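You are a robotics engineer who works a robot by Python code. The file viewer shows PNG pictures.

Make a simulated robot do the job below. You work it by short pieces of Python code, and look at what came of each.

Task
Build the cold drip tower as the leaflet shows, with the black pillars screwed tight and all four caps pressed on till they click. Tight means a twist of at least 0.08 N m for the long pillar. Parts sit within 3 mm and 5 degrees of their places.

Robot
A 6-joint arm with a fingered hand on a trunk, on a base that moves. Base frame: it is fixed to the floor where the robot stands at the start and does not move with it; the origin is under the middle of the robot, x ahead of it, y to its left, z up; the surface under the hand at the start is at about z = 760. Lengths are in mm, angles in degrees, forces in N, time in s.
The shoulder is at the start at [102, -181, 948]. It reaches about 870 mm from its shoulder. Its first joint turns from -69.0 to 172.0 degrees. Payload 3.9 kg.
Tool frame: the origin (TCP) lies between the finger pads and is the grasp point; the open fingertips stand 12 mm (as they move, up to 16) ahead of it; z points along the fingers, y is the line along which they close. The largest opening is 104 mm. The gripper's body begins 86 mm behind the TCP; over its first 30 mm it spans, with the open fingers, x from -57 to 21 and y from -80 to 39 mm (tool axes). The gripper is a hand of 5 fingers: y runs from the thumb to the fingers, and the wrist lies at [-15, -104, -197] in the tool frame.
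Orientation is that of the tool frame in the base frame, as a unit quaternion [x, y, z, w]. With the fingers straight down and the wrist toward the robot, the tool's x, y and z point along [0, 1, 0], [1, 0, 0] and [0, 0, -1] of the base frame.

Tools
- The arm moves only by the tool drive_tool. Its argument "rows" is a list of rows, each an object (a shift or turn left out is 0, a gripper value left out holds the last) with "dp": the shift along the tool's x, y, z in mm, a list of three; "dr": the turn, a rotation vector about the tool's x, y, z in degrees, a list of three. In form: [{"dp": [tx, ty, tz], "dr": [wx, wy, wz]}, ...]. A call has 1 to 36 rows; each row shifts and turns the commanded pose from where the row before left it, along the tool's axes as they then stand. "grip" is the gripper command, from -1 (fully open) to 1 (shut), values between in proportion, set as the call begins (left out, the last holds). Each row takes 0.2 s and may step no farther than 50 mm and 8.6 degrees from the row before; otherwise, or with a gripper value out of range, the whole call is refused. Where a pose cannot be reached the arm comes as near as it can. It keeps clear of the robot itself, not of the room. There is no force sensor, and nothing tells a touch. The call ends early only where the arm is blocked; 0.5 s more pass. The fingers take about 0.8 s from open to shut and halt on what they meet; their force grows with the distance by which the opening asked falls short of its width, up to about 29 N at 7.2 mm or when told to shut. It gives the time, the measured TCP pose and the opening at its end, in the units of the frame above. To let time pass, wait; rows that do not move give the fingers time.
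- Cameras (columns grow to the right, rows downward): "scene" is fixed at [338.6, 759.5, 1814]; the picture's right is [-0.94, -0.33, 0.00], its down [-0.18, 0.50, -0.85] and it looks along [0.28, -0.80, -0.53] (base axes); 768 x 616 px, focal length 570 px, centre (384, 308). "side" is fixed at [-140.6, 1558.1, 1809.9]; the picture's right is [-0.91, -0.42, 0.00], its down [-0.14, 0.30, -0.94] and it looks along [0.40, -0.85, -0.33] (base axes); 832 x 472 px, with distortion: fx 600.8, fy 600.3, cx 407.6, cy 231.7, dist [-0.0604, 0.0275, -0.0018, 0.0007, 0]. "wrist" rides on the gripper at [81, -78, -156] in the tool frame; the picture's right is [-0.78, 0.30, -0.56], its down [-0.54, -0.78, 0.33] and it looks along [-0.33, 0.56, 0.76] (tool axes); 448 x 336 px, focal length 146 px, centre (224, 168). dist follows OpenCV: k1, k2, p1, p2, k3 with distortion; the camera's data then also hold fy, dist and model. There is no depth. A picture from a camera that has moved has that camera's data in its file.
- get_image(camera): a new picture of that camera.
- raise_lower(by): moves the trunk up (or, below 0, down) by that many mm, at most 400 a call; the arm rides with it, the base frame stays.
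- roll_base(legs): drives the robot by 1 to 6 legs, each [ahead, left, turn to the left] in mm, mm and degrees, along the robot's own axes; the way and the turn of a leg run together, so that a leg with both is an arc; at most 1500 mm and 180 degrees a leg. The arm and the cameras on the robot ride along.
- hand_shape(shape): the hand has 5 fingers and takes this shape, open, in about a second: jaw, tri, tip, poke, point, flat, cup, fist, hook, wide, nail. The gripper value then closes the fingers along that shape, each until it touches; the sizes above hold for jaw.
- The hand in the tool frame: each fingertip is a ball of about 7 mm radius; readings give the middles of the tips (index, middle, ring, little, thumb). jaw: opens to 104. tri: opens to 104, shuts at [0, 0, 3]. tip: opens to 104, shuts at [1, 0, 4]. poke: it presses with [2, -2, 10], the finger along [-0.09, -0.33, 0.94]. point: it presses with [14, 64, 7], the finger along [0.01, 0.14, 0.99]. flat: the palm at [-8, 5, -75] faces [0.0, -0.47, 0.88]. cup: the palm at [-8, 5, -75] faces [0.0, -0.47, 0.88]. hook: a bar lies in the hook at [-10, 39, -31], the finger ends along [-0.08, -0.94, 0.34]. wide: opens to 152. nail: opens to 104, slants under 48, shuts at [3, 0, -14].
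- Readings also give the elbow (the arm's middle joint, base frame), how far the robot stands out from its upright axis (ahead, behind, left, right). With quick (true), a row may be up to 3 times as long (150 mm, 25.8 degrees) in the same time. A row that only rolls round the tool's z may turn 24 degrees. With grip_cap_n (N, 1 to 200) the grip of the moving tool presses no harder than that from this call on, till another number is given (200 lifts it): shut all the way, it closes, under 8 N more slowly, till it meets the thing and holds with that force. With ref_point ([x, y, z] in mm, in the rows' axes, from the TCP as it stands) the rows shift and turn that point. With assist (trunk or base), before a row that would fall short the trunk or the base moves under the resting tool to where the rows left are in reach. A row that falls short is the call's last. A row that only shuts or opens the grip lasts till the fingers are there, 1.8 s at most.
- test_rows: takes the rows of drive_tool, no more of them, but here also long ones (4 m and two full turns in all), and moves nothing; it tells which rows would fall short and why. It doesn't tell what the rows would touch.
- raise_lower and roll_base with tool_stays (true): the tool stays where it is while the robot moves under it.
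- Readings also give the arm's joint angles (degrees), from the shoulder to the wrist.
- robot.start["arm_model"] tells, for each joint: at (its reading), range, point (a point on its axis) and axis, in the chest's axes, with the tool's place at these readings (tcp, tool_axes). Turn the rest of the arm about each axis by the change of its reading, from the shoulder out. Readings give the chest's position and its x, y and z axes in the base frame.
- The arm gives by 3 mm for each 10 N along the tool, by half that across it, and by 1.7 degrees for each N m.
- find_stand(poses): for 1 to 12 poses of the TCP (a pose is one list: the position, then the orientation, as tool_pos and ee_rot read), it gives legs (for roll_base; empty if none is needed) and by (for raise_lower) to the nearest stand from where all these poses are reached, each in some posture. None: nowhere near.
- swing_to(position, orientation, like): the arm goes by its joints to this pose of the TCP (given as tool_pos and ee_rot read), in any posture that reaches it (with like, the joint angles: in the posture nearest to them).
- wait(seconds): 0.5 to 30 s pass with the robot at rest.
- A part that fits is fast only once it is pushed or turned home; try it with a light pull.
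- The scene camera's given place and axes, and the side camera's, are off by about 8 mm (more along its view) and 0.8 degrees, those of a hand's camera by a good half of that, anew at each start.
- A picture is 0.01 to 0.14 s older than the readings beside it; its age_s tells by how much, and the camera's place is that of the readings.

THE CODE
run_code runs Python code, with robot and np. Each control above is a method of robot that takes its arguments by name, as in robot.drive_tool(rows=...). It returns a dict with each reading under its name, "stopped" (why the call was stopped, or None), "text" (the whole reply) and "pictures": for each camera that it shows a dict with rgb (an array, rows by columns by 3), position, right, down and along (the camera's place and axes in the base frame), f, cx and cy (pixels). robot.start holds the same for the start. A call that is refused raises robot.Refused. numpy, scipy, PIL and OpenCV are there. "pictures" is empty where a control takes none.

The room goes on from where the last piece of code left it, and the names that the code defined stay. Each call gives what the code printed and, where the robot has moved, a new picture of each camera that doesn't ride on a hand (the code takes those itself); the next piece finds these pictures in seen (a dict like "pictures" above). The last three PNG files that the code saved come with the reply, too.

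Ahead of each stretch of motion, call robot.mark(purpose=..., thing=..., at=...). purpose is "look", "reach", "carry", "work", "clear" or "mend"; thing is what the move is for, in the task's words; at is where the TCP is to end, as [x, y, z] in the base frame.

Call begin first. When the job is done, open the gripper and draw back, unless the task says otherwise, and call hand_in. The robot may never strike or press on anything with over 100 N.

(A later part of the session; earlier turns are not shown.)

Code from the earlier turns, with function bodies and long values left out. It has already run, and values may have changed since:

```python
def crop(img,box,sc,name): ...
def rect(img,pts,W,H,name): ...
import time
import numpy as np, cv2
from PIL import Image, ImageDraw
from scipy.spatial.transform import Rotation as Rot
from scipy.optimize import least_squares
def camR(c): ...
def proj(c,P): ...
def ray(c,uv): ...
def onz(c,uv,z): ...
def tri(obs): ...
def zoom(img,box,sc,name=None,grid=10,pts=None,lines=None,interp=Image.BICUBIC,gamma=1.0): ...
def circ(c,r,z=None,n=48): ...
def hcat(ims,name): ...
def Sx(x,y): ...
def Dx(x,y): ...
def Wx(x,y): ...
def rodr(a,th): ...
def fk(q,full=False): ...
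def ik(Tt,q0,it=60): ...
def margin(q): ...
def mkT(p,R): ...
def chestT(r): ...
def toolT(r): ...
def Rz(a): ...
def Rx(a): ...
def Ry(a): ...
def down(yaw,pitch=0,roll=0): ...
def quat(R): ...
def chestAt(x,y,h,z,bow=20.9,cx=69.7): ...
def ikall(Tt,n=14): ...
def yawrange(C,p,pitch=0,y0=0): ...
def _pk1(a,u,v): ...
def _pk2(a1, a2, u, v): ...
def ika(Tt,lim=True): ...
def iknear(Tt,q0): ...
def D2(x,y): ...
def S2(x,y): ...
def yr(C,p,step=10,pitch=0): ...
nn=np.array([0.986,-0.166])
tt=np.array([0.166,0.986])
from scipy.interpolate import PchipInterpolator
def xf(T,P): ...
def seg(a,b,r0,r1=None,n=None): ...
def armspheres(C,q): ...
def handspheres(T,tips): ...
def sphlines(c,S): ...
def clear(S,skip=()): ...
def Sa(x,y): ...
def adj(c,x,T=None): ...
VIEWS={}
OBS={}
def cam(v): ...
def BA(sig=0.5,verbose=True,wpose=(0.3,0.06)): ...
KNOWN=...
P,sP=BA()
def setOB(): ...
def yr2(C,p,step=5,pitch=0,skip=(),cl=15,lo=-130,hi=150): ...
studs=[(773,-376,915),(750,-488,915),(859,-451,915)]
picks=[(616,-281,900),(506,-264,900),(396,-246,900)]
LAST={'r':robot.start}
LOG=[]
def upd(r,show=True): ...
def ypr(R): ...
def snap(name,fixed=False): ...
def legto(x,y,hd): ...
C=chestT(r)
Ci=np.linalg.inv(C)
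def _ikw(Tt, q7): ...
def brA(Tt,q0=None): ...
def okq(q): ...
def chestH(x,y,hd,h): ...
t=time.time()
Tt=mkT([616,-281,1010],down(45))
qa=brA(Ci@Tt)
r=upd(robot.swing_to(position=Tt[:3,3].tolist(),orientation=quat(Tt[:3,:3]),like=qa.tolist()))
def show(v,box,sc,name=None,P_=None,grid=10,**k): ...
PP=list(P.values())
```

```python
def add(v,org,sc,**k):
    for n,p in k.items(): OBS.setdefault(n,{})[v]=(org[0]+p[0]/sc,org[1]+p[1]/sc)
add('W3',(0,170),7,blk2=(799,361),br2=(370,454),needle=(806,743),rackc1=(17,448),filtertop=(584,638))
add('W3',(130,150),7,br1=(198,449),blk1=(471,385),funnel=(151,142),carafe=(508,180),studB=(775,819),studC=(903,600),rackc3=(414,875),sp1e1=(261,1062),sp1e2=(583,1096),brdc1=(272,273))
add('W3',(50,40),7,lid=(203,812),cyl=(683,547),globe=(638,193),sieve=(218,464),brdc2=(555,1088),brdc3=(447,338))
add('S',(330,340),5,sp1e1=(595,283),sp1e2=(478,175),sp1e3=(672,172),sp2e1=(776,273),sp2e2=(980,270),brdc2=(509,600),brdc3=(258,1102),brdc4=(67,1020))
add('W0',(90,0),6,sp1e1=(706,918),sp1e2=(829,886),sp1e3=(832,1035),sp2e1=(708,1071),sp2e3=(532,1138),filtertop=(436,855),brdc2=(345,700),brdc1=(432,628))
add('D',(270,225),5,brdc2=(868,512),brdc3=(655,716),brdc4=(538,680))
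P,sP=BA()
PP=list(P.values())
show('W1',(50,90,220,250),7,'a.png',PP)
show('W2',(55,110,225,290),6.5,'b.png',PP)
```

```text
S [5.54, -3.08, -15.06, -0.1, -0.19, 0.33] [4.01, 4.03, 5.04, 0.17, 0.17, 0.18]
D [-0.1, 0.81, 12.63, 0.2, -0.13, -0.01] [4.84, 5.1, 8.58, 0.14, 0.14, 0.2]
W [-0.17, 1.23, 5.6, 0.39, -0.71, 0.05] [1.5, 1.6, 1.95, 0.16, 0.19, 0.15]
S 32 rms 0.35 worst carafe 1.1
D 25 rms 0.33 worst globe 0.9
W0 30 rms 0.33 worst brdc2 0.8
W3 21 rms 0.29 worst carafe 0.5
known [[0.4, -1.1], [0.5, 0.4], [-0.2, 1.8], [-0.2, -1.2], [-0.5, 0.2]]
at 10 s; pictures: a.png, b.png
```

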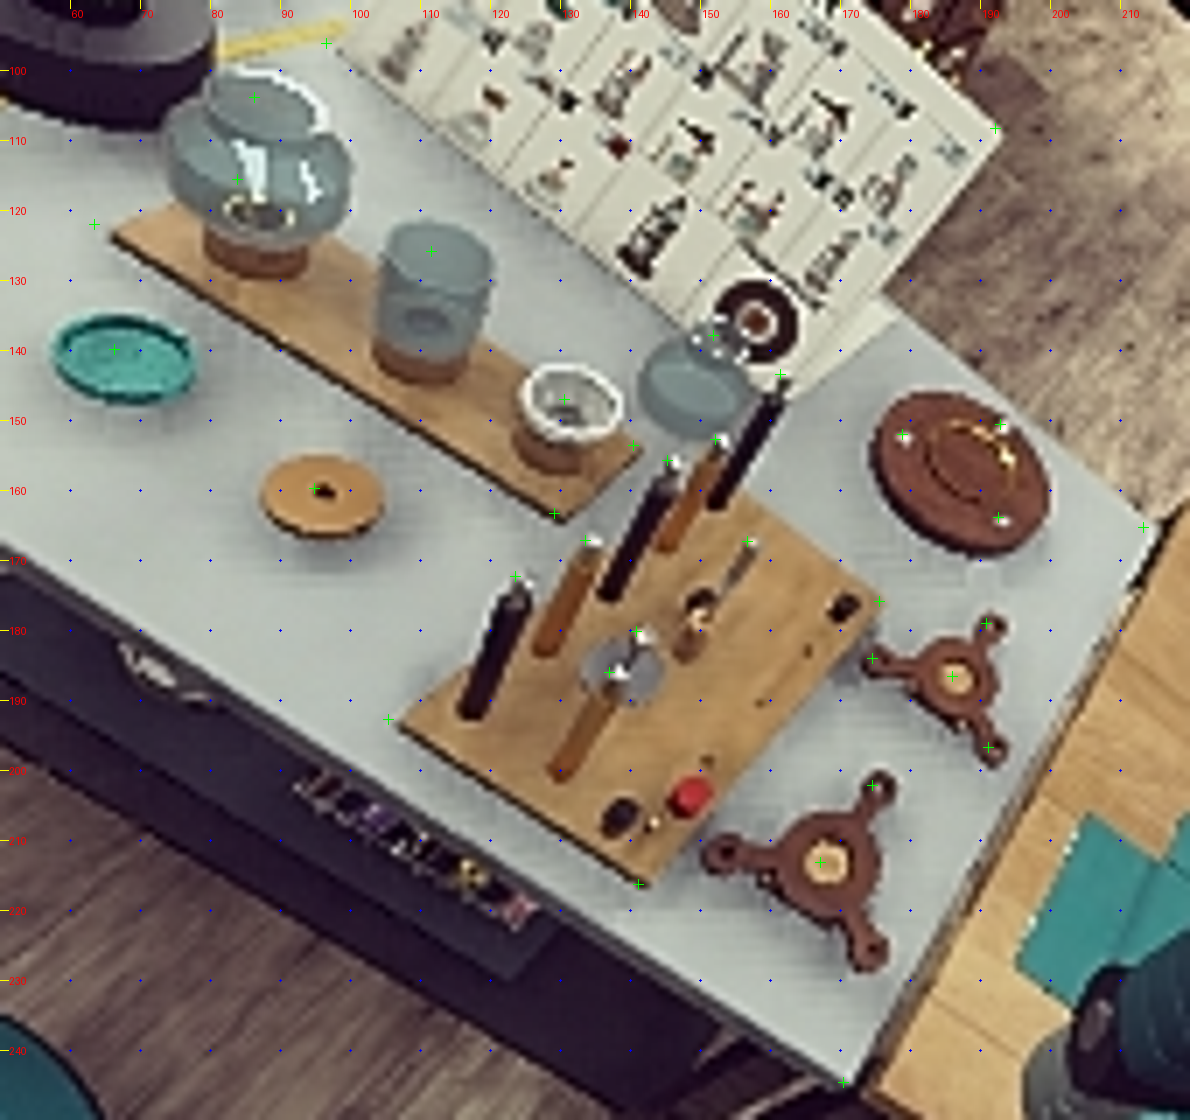

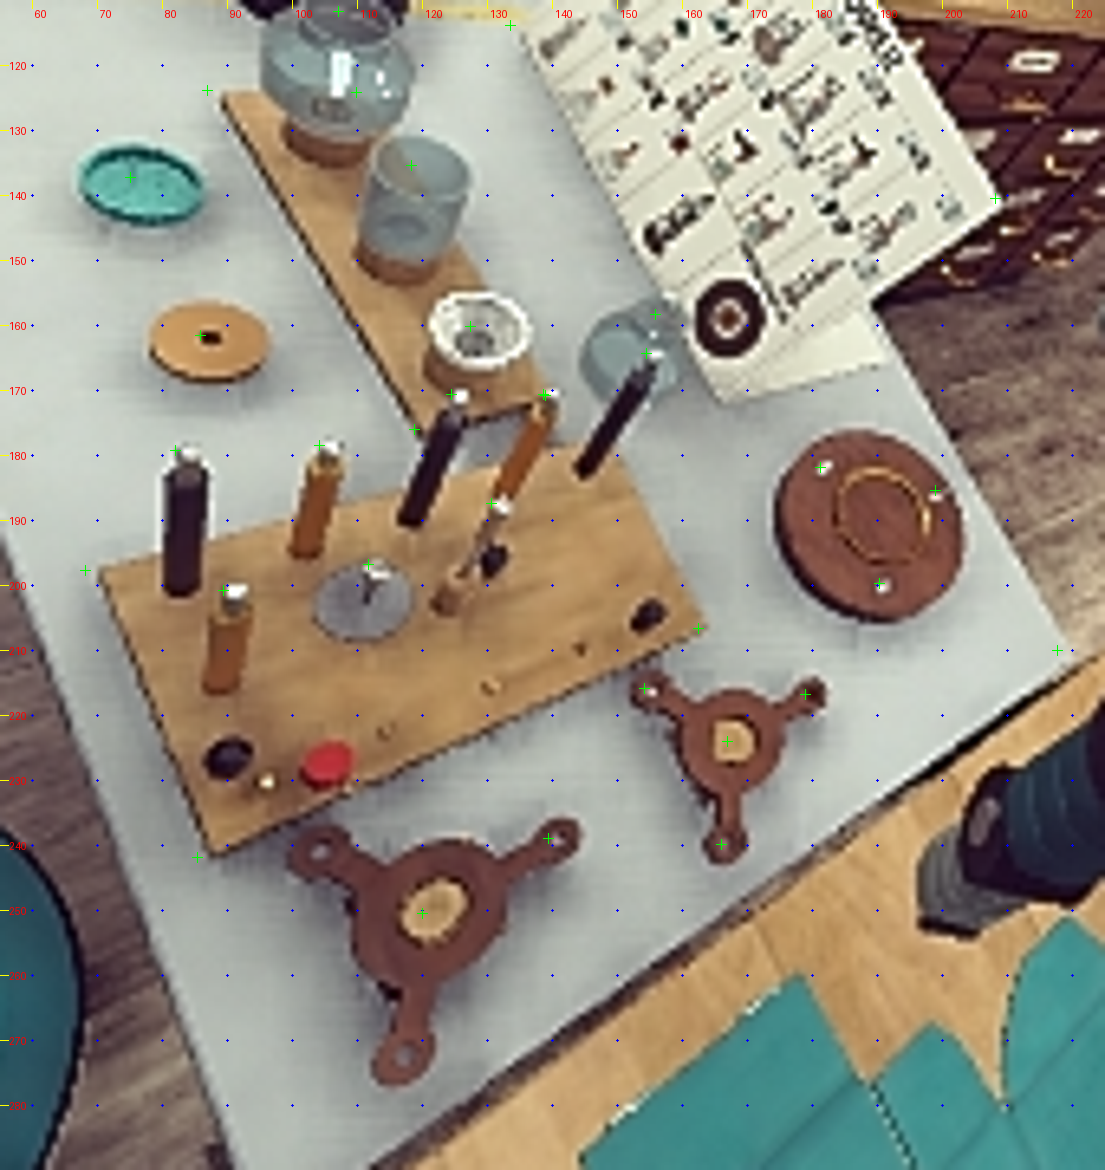

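```python
add('W1',(50,90),7,lid=(324,491),blk1=(785,379),br1=(722,440),blk2=(675,463),br2=(594,541),blk3=(525,582),br3=(618,672),filtertop=(643,636),needle=(752,543),studA=(905,436),studB=(1004,521),studC=(1005,426),funnel=(571,401),rackc1=(398,722),rackc2=(648,879),rackc3=(884,604),brdc2=(562,516),brdc4=(111,234),sp1e1=(877,661),sp1e2=(992,626),sp1e3=(991,749),sp2e1=(878,787),sp2e2=(868,950),sp2e3=(723,853),tabfront=(850,1078),cyl=(438,256),leafTR=(1001,132))
add('W2',(55,110),6.5,lid=(210,337),blk1=(655,355),br1=(552,394),blk2=(461,396),br2=(330,447),blk3=(188,454),br3=(236,591),filtertop=(376,570),needle=(501,507),studA=(825,467),studB=(883,585),studC=(937,494),funnel=(480,329),rackc1=(99,571),rackc2=(218,855),rackc3=(706,625),brdc4=(222,96),sp1e1=(649,689),sp1e2=(812,692),sp1e3=(724,846),sp2e1=(559,839),sp2e2=(403,1058),sp2e3=(318,850),cyl=(421,169),leafTR=(1002,201))
for k in ('sp1','sp2'): OBS.pop(k)
# hand points in the fixed cameras
T3=VIEWS['W3'][1]['T']; t3=xf(T3,VIEWS['W3'][1]['tips'])
KNOWN[:]=KNOWN[:3]
P,sP=BA()
for k in P: print(k,P[k],sP[k])
show('W3S',(375,300,455,385),12,'a.png',list(t3)+[T3[:3,3]])
show('W3',(185,140,275,260),9,'b.png',list(t3)+[T3[:3,3]])
```

```text
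S [3.6, -6.55, -10.8, 0.09, -0.29, 0.5] [3.8, 4.04, 4.17, 0.16, 0.16, 0.17]
D [0.27, -0.84, 21.42, 0.26, -0.13, 0.13] [4.84, 5.04, 7.25, 0.14, 0.14, 0.2]
W [1.18, 0.9, 5.7, 0.4, -0.29, -0.2] [1.59, 1.49, 1.8, 0.12, 0.11, 0.14]
S 31 rms 0.46 worst brdc4 1.5
D 24 rms 0.35 worst globe 0.7
W0 29 rms 0.39 worst brdc2 0.8
W3 21 rms 0.30 worst carafe 0.5
W1 27 rms 3.73 worst brdc4 19.3
W2 25 rms 4.14 worst brdc4 20.7
known [[0.6, -0.8], [0.7, 0.5], [0.1, 1.9]]
blk1 [ 617.  -285.2  929.7] [1.8 1.6 2.6]
blk2 [ 506.8 -267.5  930.5] [1.3 1.4 2.3]
blk3 [ 396.5 -249.4  930.1] [1.2 1.4 2.3]
br1 [ 561.6 -276.7  904. ] [1.5 1.5 2.5]
br2 [ 451.5 -258.5  903.1] [1.2 1.4 2.3]
br3 [ 387.  -309.9  903.7] [1.3 1.6 2.4]
needle [ 496.1 -328.5  915.1] [1.4 1.6 2.4]
lid [ 475.2 -109.3  775.6] [1.3 1.3 2.6]
studA [ 772.4 -380.3  790.6] [2.4 2.3 3.2]
studB [ 749.4 -490.5  789.9] [2.5 2.5 3.3]
studC [ 857.8 -454.3  788.9] [3.  2.5 3.5]
funnel [ 589.8 -179.9  824. ] [1.6 1.5 2.7]
cyl [599.2 -79.6 872.2] [1.5 1.4 2.5]
carafe [ 698.6 -223.4  842.8] [2.  1.8 2.9]
globe [608.9  28.9 895.7] [1.5 1.7 2.5]
sieve [496.   12.9 774.7] [1.3 1.4 2.7]
rackc1 [ 373.  -223.5  767.2] [1.1 1.4 2.5]
rackc2 [ 346.1 -389.3  766.1] [1.5 1.9 2.8]
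rackc3 [ 618.  -434.9  767.9] [2.1 2.2 3.4]
tabc [ 882.2 -639.1  764. ] [ 6.  12.2  8.4]
tabfront [ 289.1 -556.9  756.6] [1.7 3.1 3.5]
leafTR [ 892.2 -303.8 1023.2] [2.7 2.2 2.8]
leafBL [816.7 129.7 761.5] [2.2 2.1 3.3]
filtertop [ 460.1 -304.5  824.6] [1.3 1.5 3. ]
sp1e1 [ 559.2 -449.5  778. ] [1.9 2.1 3.1]
sp1e2 [ 647.6 -522.5  777.3] [2.3 2.6 3.4]
brdc1 [ 632.  -221.3  764.2] [3.  2.  5.7]
brdc2 [ 543.3 -214.3  770.2] [1.5 1.5 2.8]
brdc3 [568.6  82.2 766.3] [1.5 1.7 2.9]
sp1e3 [ 539.4 -562.6  776.8] [2.3 2.6 3.5]
sp2e1 [ 465.3 -491.4  779.1] [1.9 2.3 3.2]
sp2e2 [ 357.5 -531.   781.4] [1.8 2.3 3.2]
brdc4 [654.4  74.2 764.7] [2.4 2.6 3.7]
sp2e3 [ 377.9 -417.8  776. ] [2.2 2.  6.1]
at 10 s; pictures: a.png, b.png
```

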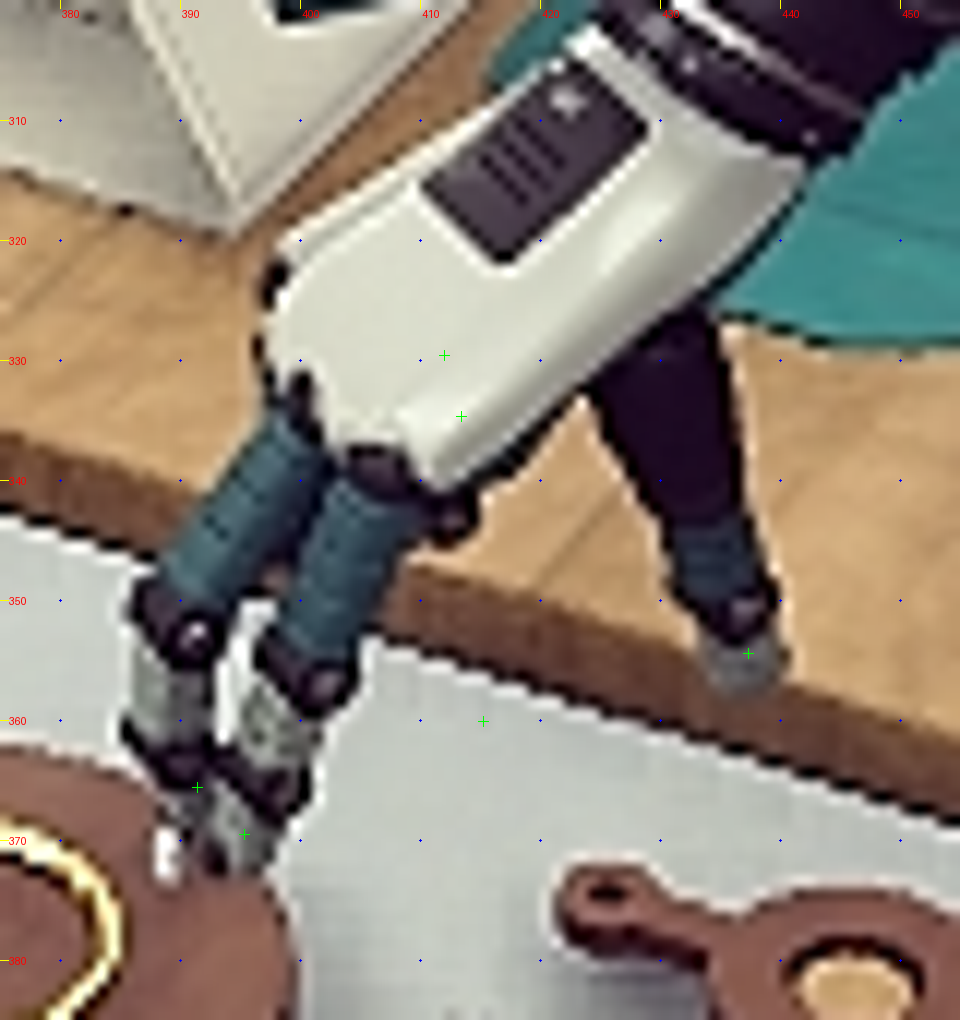

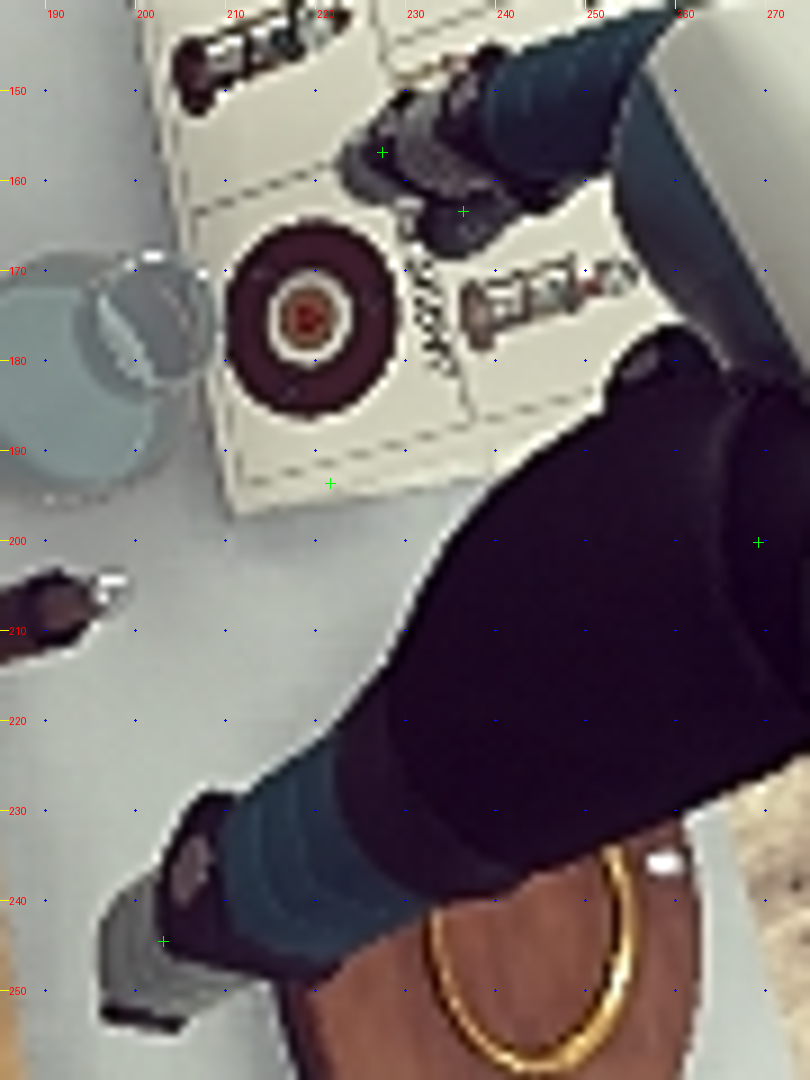

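```python
for v in ('W1','W2'): OBS['brdc3'][v]=OBS['brdc4'].pop(v)
P,sP=BA()
lib7 = r'''
from scipy.ndimage import map_coordinates, spline_filter, gaussian_filter
_SPL={}
def _spl(c):
    k=id(c['rgb'])
    if k not in _SPL:
        im=c['rgb'].astype(float); _SPL[k]=(c['rgb'],[spline_filter(gaussian_filter(im[...,i],0.45),3) for i in range(3)])
    return _SPL[k][1]
def samp(c,uv):
    co=[uv[...,1]-0.5,uv[...,0]-0.5]
    return np.stack([map_coordinates(ch,co,order=3,prefilter=False,mode='nearest') for ch in _spl(c)],-1)
def p_circ(cen,r,ax=(0,0,1),a0=0,a1=360,n=None,c=None,side=None):
    """points, outward normals of a circle; side 'near'/'far' keeps the half toward/away from camera c"""
    ax=np.array(ax,float); ax/=np.linalg.norm(ax); e1=np.cross([0,1,0],ax); e1/=np.linalg.norm(e1); e2=np.cross(ax,e1)
    n=n or 36
    if side:
        v=np.asarray(c['position'])-cen; b=np.degrees(np.arctan2(v@e2,v@e1))+(180 if side=='far' else 0); hw=a1 if a1<360 else 80; a0,a1=b-hw,b+hw
    a=np.radians(a0+(a1-a0)*(np.arange(n)+.5)/n); o=np.outer(np.cos(a),e1)+np.outer(np.sin(a),e2)
    return np.asarray(cen)+r*o, np.cross(ax,o), o
def p_cyl(c,A,B,r,n=14,r2=None,sides=(1,-1)):
    A=np.asarray(A,float); B=np.asarray(B,float); a=(B-A)/np.linalg.norm(B-A); t=np.linspace(0,1,n)[:,None]; X=A+(B-A)*t
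    rr=r if r2 is None else r+(r2-r)*t
    v=np.asarray(c['position'])-A; v=v-a*(v@a); d=np.linalg.norm(v); v/=d; cs=min(r/d,.99); sn=np.sqrt(1-cs*cs); w=np.cross(a,v)
    o=[cs*v+s*sn*w for s in sides]
    return np.vstack([X+rr*k for k in o]),np.tile(a,(len(o)*n,1)),np.vstack([np.tile(k,(n,1)) for k in o])
def p_line(A,B,o,n=12):
    A=np.asarray(A,float); B=np.asarray(B,float); a=(B-A)/np.linalg.norm(B-A)
    return A+(B-A)*np.linspace(0,1,n)[:,None],np.tile(a,(n,1)),np.tile(np.array(o,float),(n,1))
def cat(L): return [np.vstack([x[i] for x in L]) for i in range(3)]
def findedges(c,X,Tn,O,rng_=2.0,thr=12,pol=0,occ=None):
    u=proj(c,X); t=proj(c,X+Tn*.5)-u; t/=np.linalg.norm(t,axis=1)[:,None]+1e-9; nrm=np.stack([-t[:,1],t[:,0]],1)
    sg=np.sign(((proj(c,X+O*.5)-u)*nrm).sum(1)); nrm*=np.where(sg==0,1,sg)[:,None]
    ss=np.arange(-rng_-.5,rng_+.51,.125); G=0
    for k in (-.7,0,.7): G=G+samp(c,u[:,None]+nrm[:,None]*ss[None,:,None]+t[:,None]*k)/3
    D=G[:,8:]-G[:,:-8]; sm=ss[4:-4]; g=np.sqrt((D**2).mean(-1))
    if pol: g=g*(np.sign(D.sum(-1))==pol)
    gw=g*np.exp(-.5*(sm/(rng_*1.2))**2); pk=np.zeros_like(g,bool); pk[:,1:-1]=(g[:,1:-1]>=g[:,:-2])&(g[:,1:-1]>g[:,2:])
    i=np.argmax(gw*pk,1); ii=np.arange(len(u)); st=(g*pk)[ii,i]
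    H,W=c['rgb'].shape[:2]; ok=(st>thr)&(u[:,0]>2)&(u[:,0]<W-2)&(u[:,1]>2)&(u[:,1]<H-2)&((X-c['position'])@camR(c)[2]>15)
    if occ is not None and len(occ):
        d=X-c['position']; L=np.linalg.norm(d,axis=1); d/=L[:,None]; sv=occ[:,:3]-c['position']; al=d@sv.T
        pe=np.sqrt(np.maximum((sv**2).sum(1)[None]-al**2,0)); ok&=~((pe<occ[:,3][None])&(al<L[:,None])&(al>0)).any(1)
    return u+nrm*sm[i][:,None],nrm,np.where(ok,np.clip(st/40,.3,1),0)
def efit(model,x0,views,prior=None,rngs=(3,2,1.3),thr=12,pol=0,occ={},draw=None,sig=.3,pad=14,zs=420,quiet=False):
    """model(x,c,v) -> list of (X,T,O)"""
    x=np.array(x0,float); x0=x.copy(); cs={v:cam(v) for v in views}; prior=np.full(len(x),30.) if prior is None else np.array(prior,float)
    for rg in rngs:
        E={v:findedges(c,*cat(model(x,c,v)),rg,thr,pol,occ.get(v)) for v,c in cs.items()}
        def rv(x,v): e,n,w=E[v]; return ((proj(cs[v],cat(model(x,cs[v],v))[0])-e)*n).sum(1)
        f=lambda x: np.concatenate([rv(x,v)*E[v][2]/sig for v in views]+[(x-x0)/prior])
        o=least_squares(f,x,loss='cauchy',f_scale=1.5); x=o.x
    sd=np.sqrt(np.diag(np.linalg.inv(o.jac.T@o.jac+np.diag(1/prior**2)*1e-3)))*1.5
    if not quiet: print(np.round(x,2).tolist(),'sd',np.round(sd,2).tolist(),{v:(int((E[v][2]>0).sum()),round(float(np.median(np.abs(rv(x,v)[E[v][2]>0]))),2)) for v in views if (E[v][2]>0).any()})
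    if draw:
        ims=[]
        for v,c in cs.items():
            u=proj(c,cat(model(x,c,v))[0]); H,W=c['rgb'].shape[:2]
            lo=np.maximum(u.min(0)-pad,0).astype(int); hi=np.minimum(u.max(0)+pad,[W,H]).astype(int)
            if (hi-lo).min()<5: continue
            sc=min(zs*2/(hi[1]-lo[1]),min(1500/len(cs),zs*2)/(hi[0]-lo[0]),16); im=zoom(c,(lo[0],lo[1],hi[0],hi[1]),sc,grid=0); d=ImageDraw.Draw(im); d.text((2,2),v,fill=(255,255,0))
            for p,e,w in zip(u,E[v][0],E[v][2]):
                X_,Y_=(p-lo)*sc; d.ellipse([X_-1,Y_-1,X_+1,Y_+1],fill=(0,255,0) if w>0 else (0,0,255))
                if w>0: X_,Y_=(e-lo)*sc; d.point([X_,Y_],fill=(255,0,0))
            ims.append(im)
        hcat(ims,draw)
    return x
'''
open('/workdir/lib7.py','w').write(lib7); exec(lib7)
def m_pillar(x,c,v): return [p_cyl(c,[x[0],x[1],780],[x[0],x[1],905],x[2],24)]
for k in ('blk3','blk2','blk1'):
    xx=efit(m_pillar,[P[k][0],P[k][1],7],['S','D','W0','W2','W3'],pol=1,draw='a.png'); print(k,P[k])
def m_base(x,c,v): return [p_circ(x[:3],x[3],c=c,side='far',a1=95,n=40),p_circ([x[0],x[1],x[4]],x[3],c=c,side='near',a1=75,n=30)]
cen=(P['studA']+P['studB']+P['studC'])/3; print(cen)
occW3=handspheres(T3,VIEWS['W3'][1]['tips'])
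xb=efit(m_base,[cen[0],cen[1],777,88,759],['S','D','W0','W2','W3'],pol=1,draw='b.png',occ={'W3':occW3})
```

```text
S [4.11, -8.03, -8.69, 0.13, -0.3, 0.35] [3.81, 4.13, 4.02, 0.17, 0.16, 0.17]
D [-0.13, -1.77, 23.4, 0.27, -0.16, -0.03] [4.84, 5.09, 7.1, 0.14, 0.14, 0.19]
W [1.6, 0.84, 5.68, 0.38, -0.27, -0.19] [1.6, 1.48, 1.8, 0.12, 0.12, 0.14]
S 31 rms 0.37 worst carafe 1.0
D 24 rms 0.35 worst globe 0.8
W0 29 rms 0.37 worst brdc2 0.8
W3 21 rms 0.33 worst carafe 0.6
W1 27 rms 0.29 worst rackc2 0.7
W2 25 rms 0.32 worst rackc2 0.7
known [[0.7, -1.0], [0.7, 0.4], [0.0, 1.8]]
[396.75, -249.56, 7.54] sd [0.14, 0.11, 0.09] {'S': (48, 0.19), 'D': (48, 0.18), 'W0': (48, 0.19), 'W2': (48, 0.53), 'W3': (24, 0.08)}
blk3 [ 396.7 -249.4  930.3]
[506.7, -268.26, 7.49] sd [0.11, 0.15, 0.1] {'S': (48, 0.2), 'D': (45, 0.08), 'W0': (48, 0.1), 'W2': (48, 0.44), 'W3': (48, 0.06)}
blk2 [ 507.  -267.5  930.9]
[616.62, -286.58, 7.46] sd [0.17, 0.13, 0.1] {'S': (48, 0.18), 'D': (48, 0.07), 'W0': (48, 0.07), 'W2': (48, 0.42), 'W3': (48, 0.14)}
blk1 [ 616.9 -285.3  930.4]
[ 792.7 -441.4  791. ]
[793.86, -441.72, 779.73, 87.44, 758.68] sd [0.45, 0.33, 0.59, 0.38, 0.64] {'S': (62, 0.35), 'D': (54, 0.17), 'W0': (70, 0.28), 'W2': (70, 0.19), 'W3': (28, 0.07)}
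at 10 s; pictures: a.png, b.png
```

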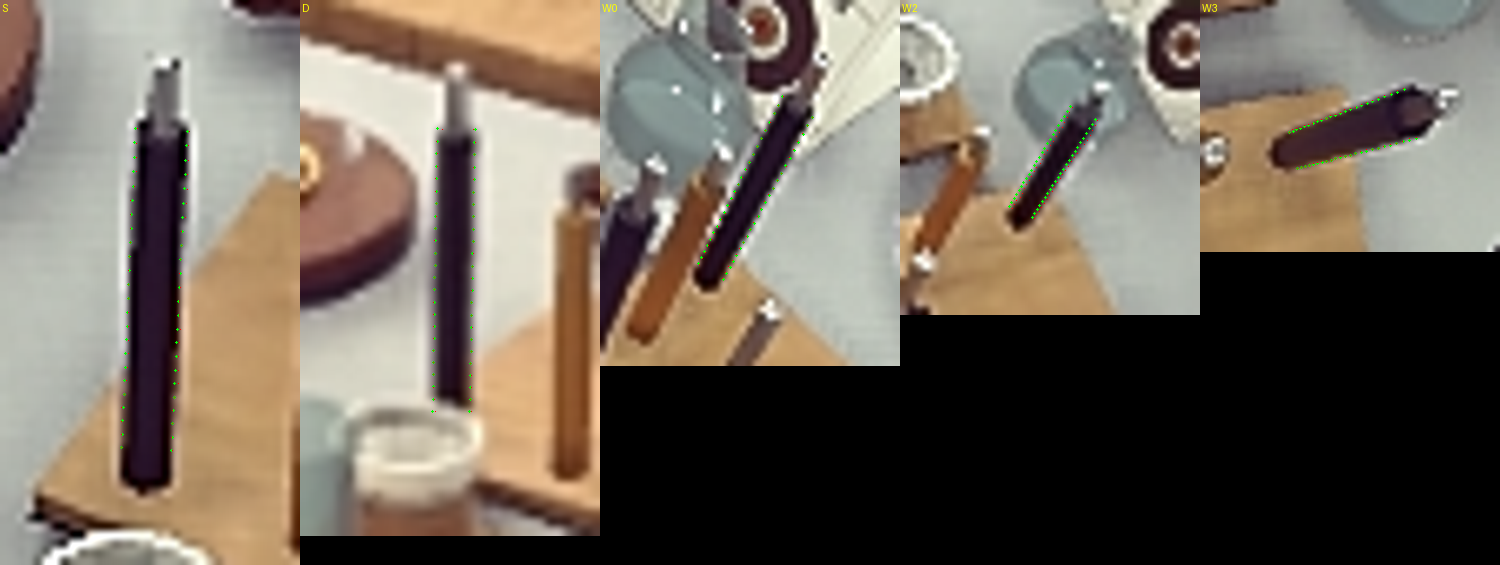

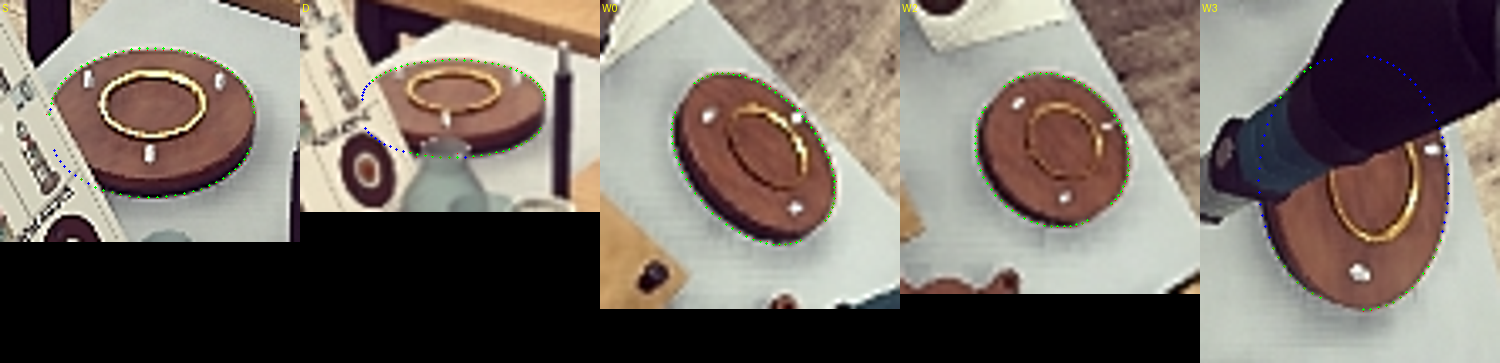

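```python
lib8 = r'''
CMD={'T':None}
def gv(w): return float(np.clip(1-w/52.,-1,1))
def pathT(Ts,v=35.,w=7.,ease=True,nmin=1):
    """smooth path through poses; returns the poses of the rows"""
    p=np.array([T[:3,3] for T in Ts]); R0=Rot.from_matrix(Ts[0][:3,:3]); rv=np.array([(Rot.from_matrix(T[:3,:3])*R0.inv()).as_rotvec() for T in Ts])
    Rs=[Rot.from_matrix(T[:3,:3]) for T in Ts]
    d=np.array([max(np.linalg.norm(p[i+1]-p[i])/v,np.degrees((Rs[i+1]*Rs[i].inv()).magnitude())/w,1e-3) for i in range(len(Ts)-1)]); sN=np.r_[0,np.cumsum(d)]
    fp=PchipInterpolator(sN,p); fr=PchipInterpolator(sN,rv)
    ss=np.linspace(0,sN[-1],400); pp=fp(ss); rr=Rot.from_rotvec(fr(ss))
    ds=np.maximum(np.linalg.norm(np.diff(pp,axis=0),axis=1)/v,np.degrees((rr[1:]*rr[:-1].inv()).magnitude())/w)+1e-9; L=np.r_[0,np.cumsum(ds)]
    n=max(int(np.ceil(L[-1]+(1.2 if ease and L[-1]>1.5 else 0)-1e-3)),nmin); wt=np.ones(n)
    if ease and n>=3: wt[0]=.5; wt[-1]=.35
    sk=np.interp(np.cumsum(wt)/wt.sum()*L[-1],L,ss)
    return [mkT(fp(k),(Rot.from_rotvec(fr(k))*R0).as_matrix()) for k in sk]
def torows(Ta,Ts):
    rows=[]
    for T in Ts:
        D=np.linalg.inv(Ta)@T; rows.append({'dp':np.round(D[:3,3],3).tolist(),'dr':np.round(np.degrees(Rot.from_matrix(D[:3,:3]).as_rotvec()),3).tolist()}); Ta=T
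    return rows
def simpath(Ts,tips=None,skip=(),C=None,q=None,held=None,quiet=False):
    r=LAST['r']; C=chestT(r) if C is None else C; Ci=np.linalg.inv(C); q=np.array(r['joint angles']) if q is None else q; tips=r['fingertips'] if tips is None else tips
    ca=(1e9,None); ch=(1e9,None); cp=(1e9,None); mg=1e9; okk=True; q4=1e9
    for T in Ts:
        q,ok=ik(Ci@T,q,25); okk&=ok; mg=min(mg,margin(q)); q4=min(q4,q[3])
        ca=min(ca,clear(armspheres(C,q))); ch=min(ch,clear(handspheres(T,tips),skip))
        if held is not None: S=np.array(held,float); S[:,:3]=xf(T,S[:,:3]); cp=min(cp,clear(S,skip))
    if not quiet: print('sim: n',len(Ts),'ik',okk,'margin %.0f elbow %.0f'%(mg,q4),'arm %.0f %s'%ca,'hand %.0f %s'%ch,('held %.0f %s'%cp) if held is not None else '','qend',q.round().tolist())
    return okk and mg>0.5,ca[0],ch[0],q
def err():
    M=toolT(LAST['r']); T=CMD['T']
    return M[:3,3]-T[:3,3], np.degrees(Rot.from_matrix(M[:3,:3]@T[:3,:3].T).as_rotvec())
def run(Ts,grip=None,cap=None,show=True,**k):
    rows=torows(CMD['T'],Ts); assert len(rows)<=36,len(rows)
    if grip is not None: k['grip']=grip
    if cap is not None: k['grip_cap_n']=cap
    r=upd(robot.drive_tool(rows=rows,**k),False); CMD['T']=Ts[-1].copy(); e=err()
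    LOG[-1]['cmd']=Ts[-1].copy()
    if show: print('t',r['time'],'pos',r['tool_pos'],'ypr',np.round(ypr(toolT(r)[:3,:3]),1).tolist(),'err',np.round(e[0],1).tolist(),np.round(e[1],1).tolist(),'open',r['opening'])
    if r['stopped']: print('STOPPED',r['stopped']); print(r['text']); raise RuntimeError('stopped')
    return r
def go(*W,grip=None,cap=None,v=35.,w=7.,skip=(),check=True,held=None,ease=True,nmin=1,minc=3,tips=None,show=True):
    Ts=pathT([CMD['T']]+list(W),v,w,ease,nmin)
    if check:
        ok,ca,ch,q=simpath(Ts,tips=tips,skip=skip,held=held,quiet=not show)
        assert ok and ca>5 and ch>minc,'path refused by my check'
    return run(Ts,grip,cap,show)
def dry(*W,v=35.,w=7.,T0_=None,**k): return simpath(pathT([CMD['T'] if T0_ is None else T0_]+list(W),v,w),**k)
def sh(dx=0,dy=0,dz=0,T=None):
    T=(CMD['T'] if T is None else T).copy(); T[:3,3]+=[dx,dy,dz]; return T
def gripper(g,cap=None,n=1,show=True): return run([CMD['T']]*n,grip=g,cap=cap,show=show)
def TT(p,yaw,pitch=0,roll=0): return mkT(p,down(yaw,pitch,roll))
def zat(v,uv,xy):
    c=cam(v); d=ray(c,uv); p=c['position']; t=((np.array(xy[:2])-p[:2])@d[:2])/(d[:2]@d[:2]); return p[2]+t*d[2]
def newstep(s): print('---',s)
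'''
open('/workdir/lib8.py','w').write(lib8); exec(lib8)
CMD['T']=Tt.copy()
print('body top',zat('S',Sx(418,264),(616.7,-286)),zat('D',Dx(815,285),(616.7,-286)),'bottom',zat('S',Sx(410,468),(616.7,-286)))
setOB()
r=go(TT([616.7,-286,945],45),grip=gv(44),skip=('blk1',)); print(r['fingertips'])
snap('W4',True)
T4=VIEWS['W4'][1]['T']; t4=xf(T4,VIEWS['W4'][1]['tips'])
show('W4',(150,150,270,260),9,'a.png',list(t4)+[T4[:3,3],P['blk1']])
show('W4',(0,0,448,336),3,'b.png',list(P.values()),grid=0)
show('W4S',(375,325,455,410),12,'c.png',list(t4)+[T4[:3,3]])
```

```text
body top 906.4623407695514 902.1369838303593 bottom 769.1635618202645
sim: n 4 ik True margin 10 elbow 121 arm 99 br3 hand 51 br1  qend [26.0, 38.0, 0.0, 121.0, 47.0, -97.0, 7.0]
t 11.7 pos [617.0, -285.7, 944.6] ypr [45.1, -0.2, 0.2] err [0.3, 0.3, -0.4] [-0.0, 0.3, 0.1] open 43.3
[[9.4, 26.8, 4.0], [-8.4, 27.5, 3.8], [-25.0, -7.2, -56.2], [-36.1, -8.2, -62.6], [0.8, -29.2, 3.2]]
at 12 s; pictures: scene, side, a.png, b.png, c.png
```

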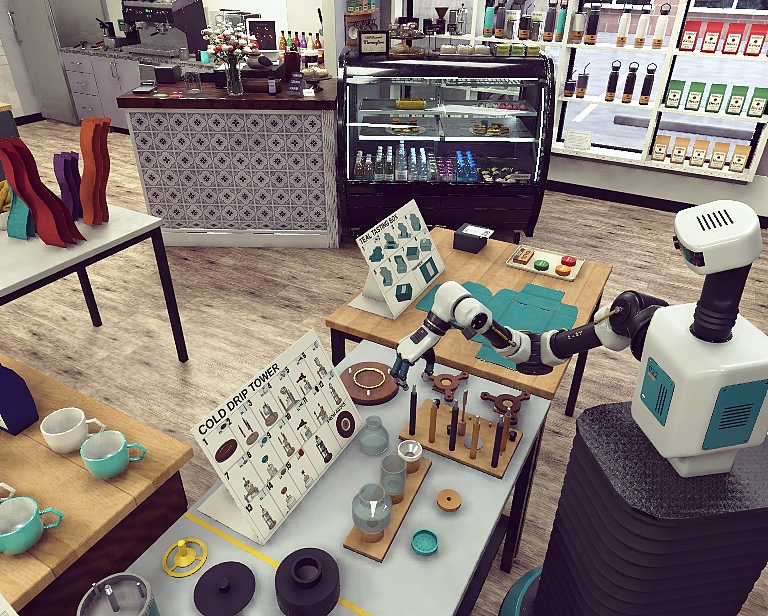

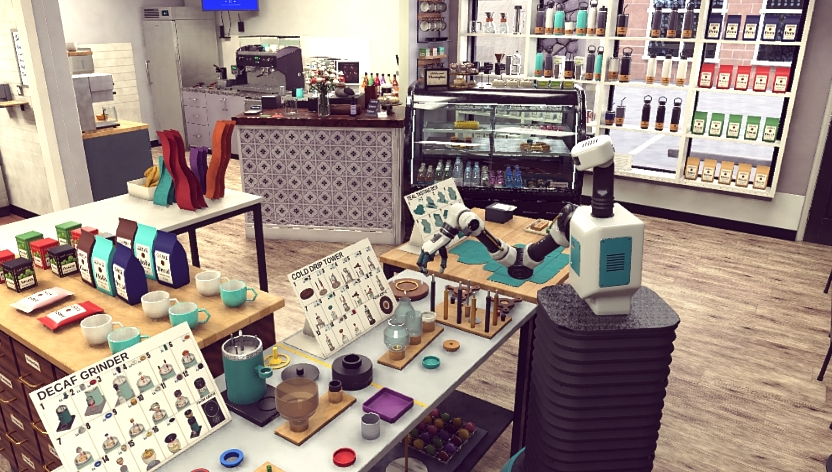

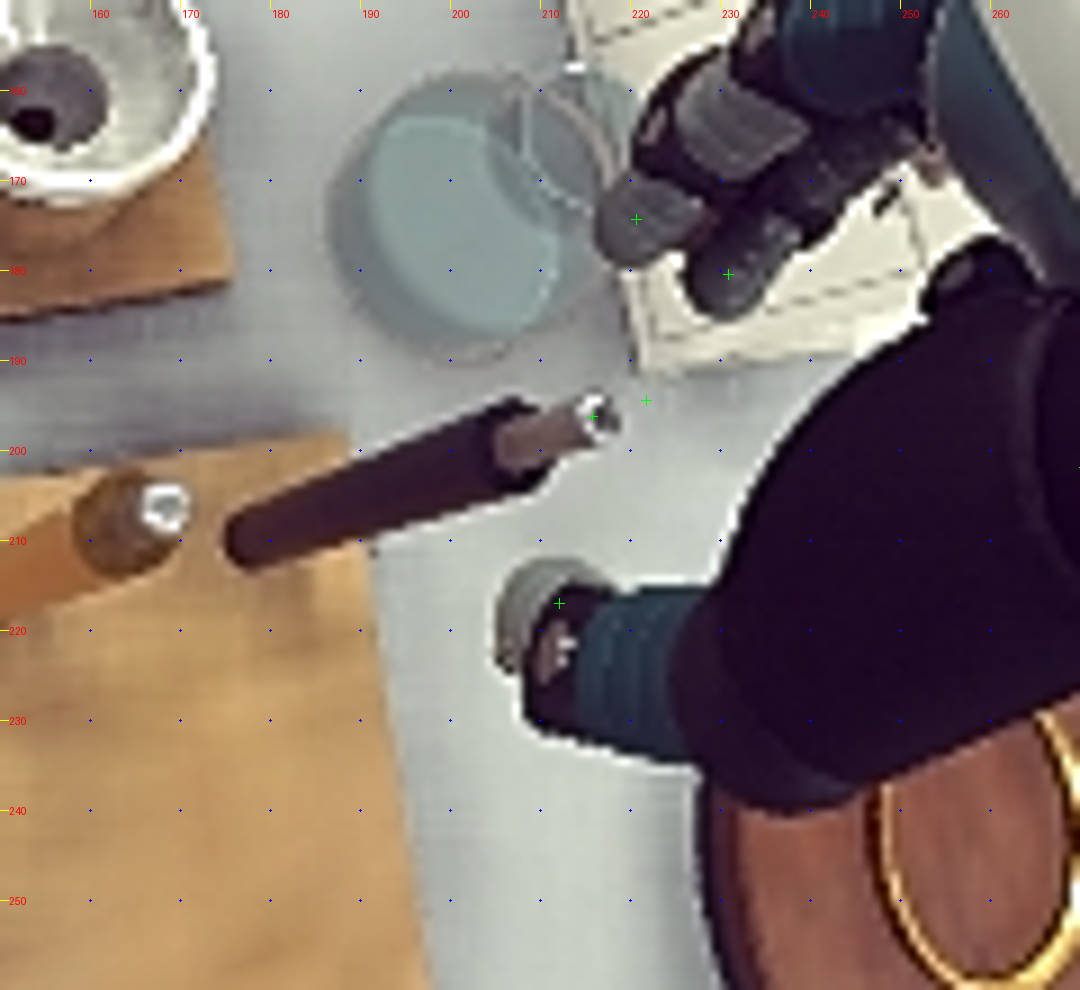

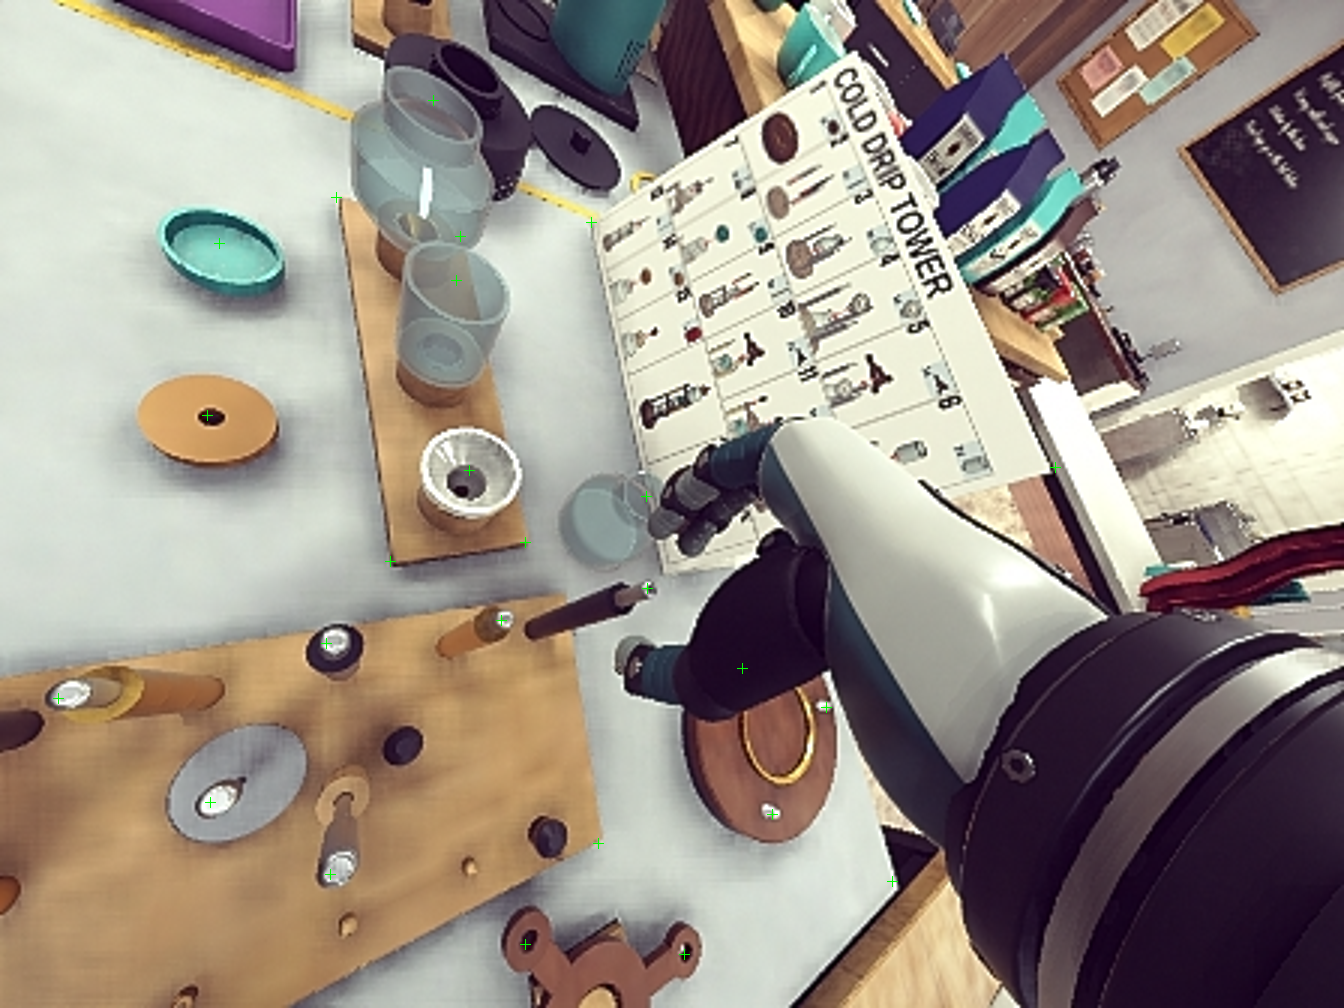

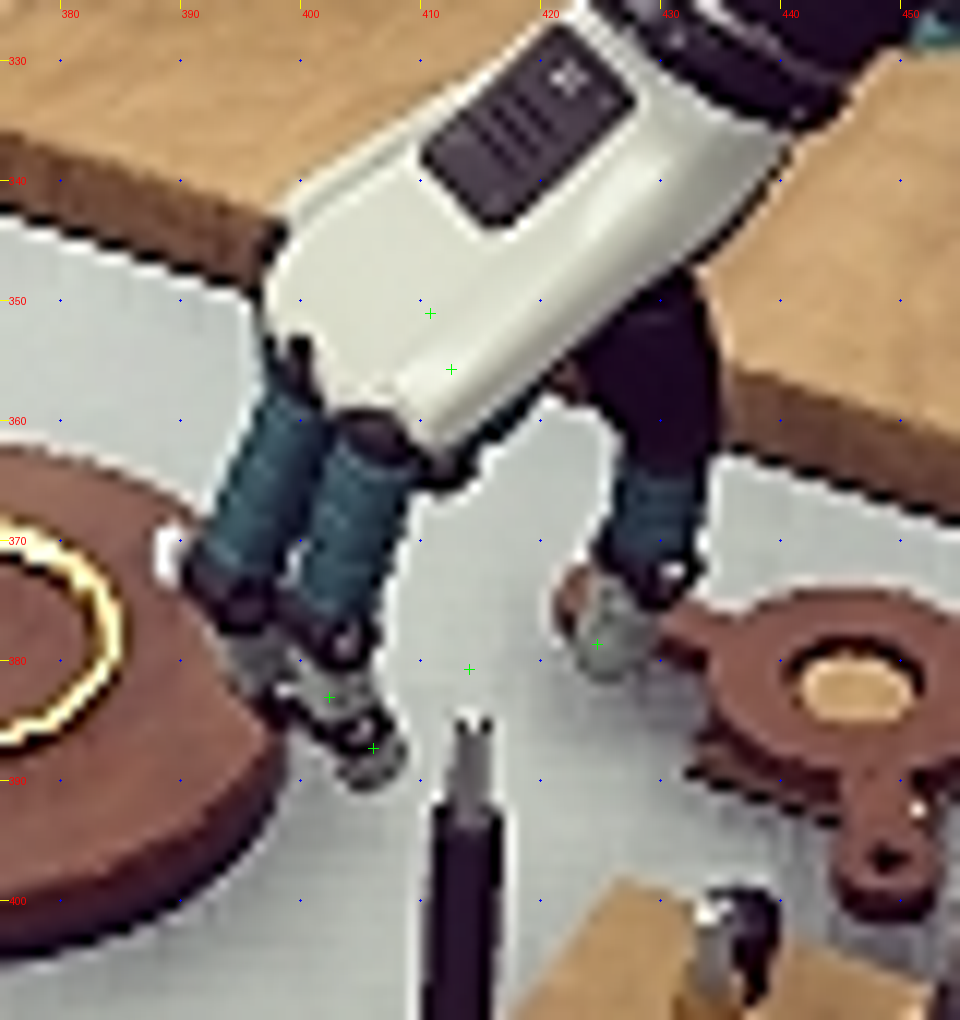

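```python
add('W4',(0,0),3,blk2=(335,641),br2=(70,695),needle=(338,869),filtertop=(217,800),lid=(211,416),sp1e1=(528,941),sp1e2=(687,951),studB=(771,812),studC=(827,705),rackc3=(603,845),brdc2=(393,563),brdc3=(339,199),funnel=(471,472),leafTR=(1054,470),cyl=(456,283))
add('W4',(150,150),9,blk1=(597,418),br1=(167,507))
KNOWN+=[('W4',t4[0],(150+633/9,150+224/9),.6),('W4',t4[1],(150+728/9,150+276/9),.6),('S',t4[4],(375+605/12,325+645/12),.7),('S',t3[4],(375+742/12,300+657/12),.7)]
P,sP=BA(wpose=(.4,.12))
for k in ('blk1','blk2','br1','studA','studB','studC','needle','lid'): print(k,P[k],sP[k])
xx=efit(m_pillar,[P['blk1'][0],P['blk1'][1],7.5],['S','D','W0','W3','W4'],pol=1)
show('W4',(0,190,170,336),7,'a.png',list(P.values()))
```

```text
S [4.96, -5.8, -12.53, -0.0, -0.23, 0.28] [3.79, 3.96, 3.4, 0.16, 0.15, 0.14]
D [-0.16, -0.66, 18.17, 0.22, -0.14, -0.08] [4.81, 5.05, 6.08, 0.14, 0.13, 0.17]
W [1.22, 0.15, 4.02, 0.38, -0.43, -0.13] [0.84, 0.79, 1.22, 0.11, 0.12, 0.14]
S 31 rms 0.40 worst carafe 1.0
D 24 rms 0.34 worst globe 0.8
W0 29 rms 0.36 worst brdc2 0.8
W3 21 rms 0.33 worst blk1 0.5
W1 27 rms 0.29 worst rackc2 0.8
W2 25 rms 0.32 worst rackc2 0.7
W4 17 rms 0.37 worst rackc3 0.8
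known [[0.5, -1.0], [0.6, 0.5], [0.0, 1.9], [0.3, -0.2], [-0.1, 0.1], [-0.4, 0.1], [0.6, 0.1]]
blk1 [ 617.6 -285.3  930.7] [1.2 0.7 1.6]
blk2 [ 507.6 -267.2  931.1] [0.8 0.7 1.5]
br1 [ 562.5 -276.5  904.9] [1.  0.7 1.6]
studA [ 773.6 -380.5  792. ] [1.9 1.7 2.2]
studB [ 750.5 -490.5  790.9] [1.9 1.7 2.4]
studC [ 859.  -454.2  791.4] [2.4 1.6 2.5]
needle [ 496.9 -328.3  915.6] [0.9 0.8 1.6]
lid [ 476.3 -108.9  775.8] [0.9 0.9 1.6]
[617.21, -285.94, 7.51] sd [0.17, 0.1, 0.09] {'S': (48, 0.18), 'D': (48, 0.06), 'W0': (48, 0.12), 'W3': (48, 0.17), 'W4': (48, 0.19)}
at 12 s; pictures: a.png
```

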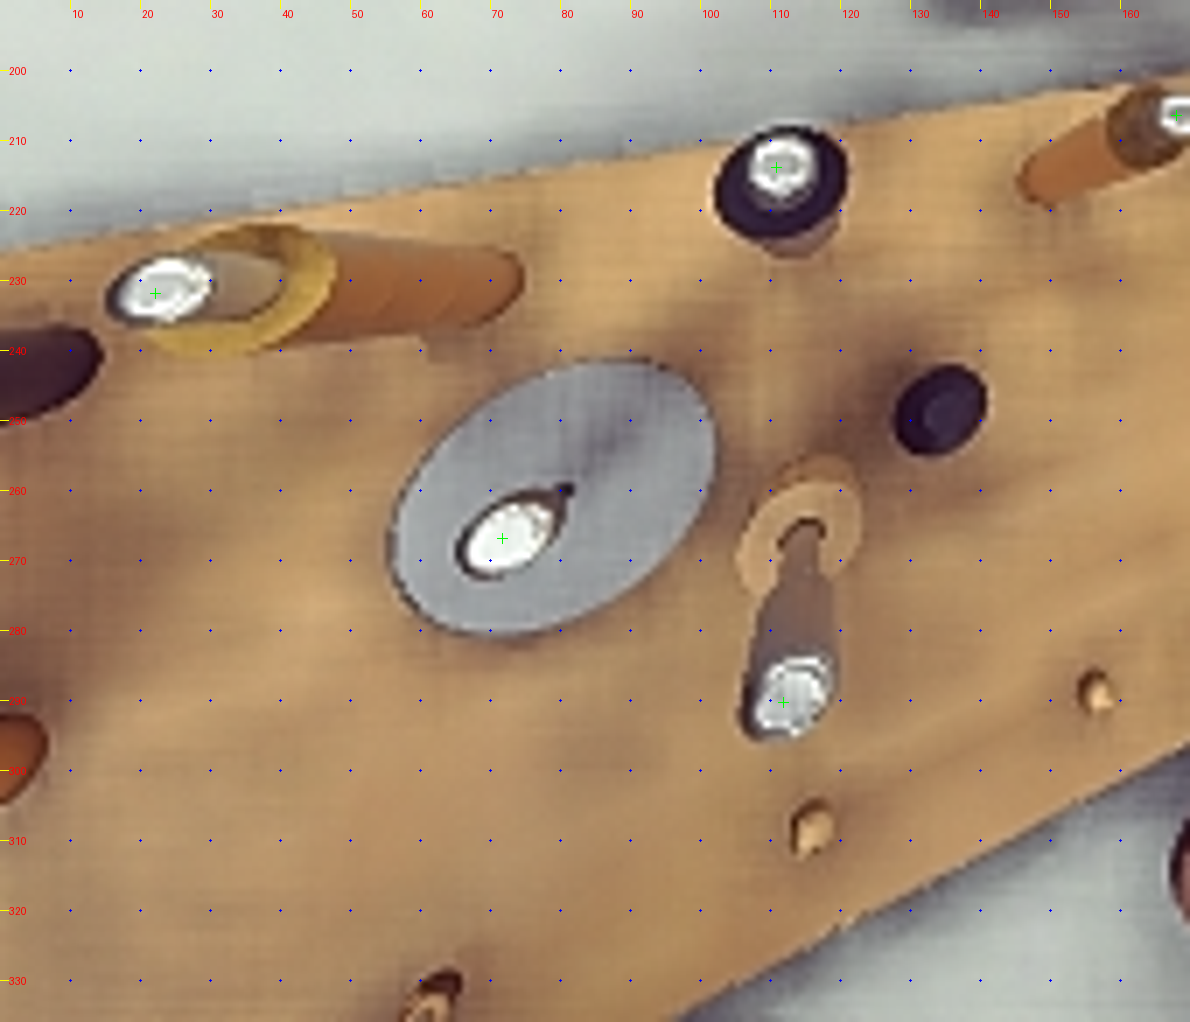

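```python
r=go(TT([617.0,-286.1,882],45),skip=('blk1',),v=28)
snap('W5')
r=gripper(1,cap=20); print(r['fingertips'])
snap('W6',True)
def m_rod(z0,z1,r=7.5,n=24):
    return lambda x,c,v:[p_cyl(c,[x[0],x[1],z0],[x[2],x[3],z1],r,n)]
def tipocc(v,ex=2):
    c=VIEWS[v][1]; S=handspheres(c['T'],c['tips']); S[:,3]+=ex; return S
efit(m_rod(775,865),[617.2,-286,617.2,-286],['S','D','W5'],pol=1)
efit(m_rod(775,865),[617.2,-286,617.2,-286],['W6S','W6D','W6'],pol=1)
T6=VIEWS['W6'][1]['T']; t6=xf(T6,VIEWS['W6'][1]['tips'])
hcat([show('W5',(170,150,260,240),8),show('W6',(170,150,260,240),8,P_=list(t6)+[T6[:3,3]])],'a.png')
show('W6S',(375,345,455,445),10,'c.png',[T6[:3,3]])
```

```text
sim: n 4 ik True margin 20 elbow 118 arm 79 needle hand 28 br1  qend [18.0, 34.0, 0.0, 118.0, 41.0, -89.0, 2.0]
t 12.9 pos [617.3, -286.5, 882.4] ypr [45.1, -0.2, 0.2] err [0.3, -0.4, 0.4] [-0.0, 0.3, 0.1] open 44.1
t 14.9 pos [617.4, -286.5, 882.4] ypr [45.1, -0.2, 0.2] err [0.4, -0.4, 0.4] [-0.0, 0.3, 0.1] open 8.4
[[9.2, 8.7, 4.5], [-8.9, 9.9, 4.6], [-24.2, -6.9, -56.6], [-36.5, -7.8, -64.4], [1.0, -13.1, 2.9]]
[617.41, -286.39, 617.35, -286.21] sd [0.35, 0.26, 0.31, 0.22] {'S': (48, 0.18), 'D': (46, 0.06), 'W5': (48, 0.14)}
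[616.47, -286.42, 617.33, -286.5] sd [0.37, 0.26, 0.34, 0.25] {'W6S': (47, 0.08), 'W6D': (46, 0.06), 'W6': (43, 0.07)}
at 15 s; pictures: scene, side, a.png, c.png
```

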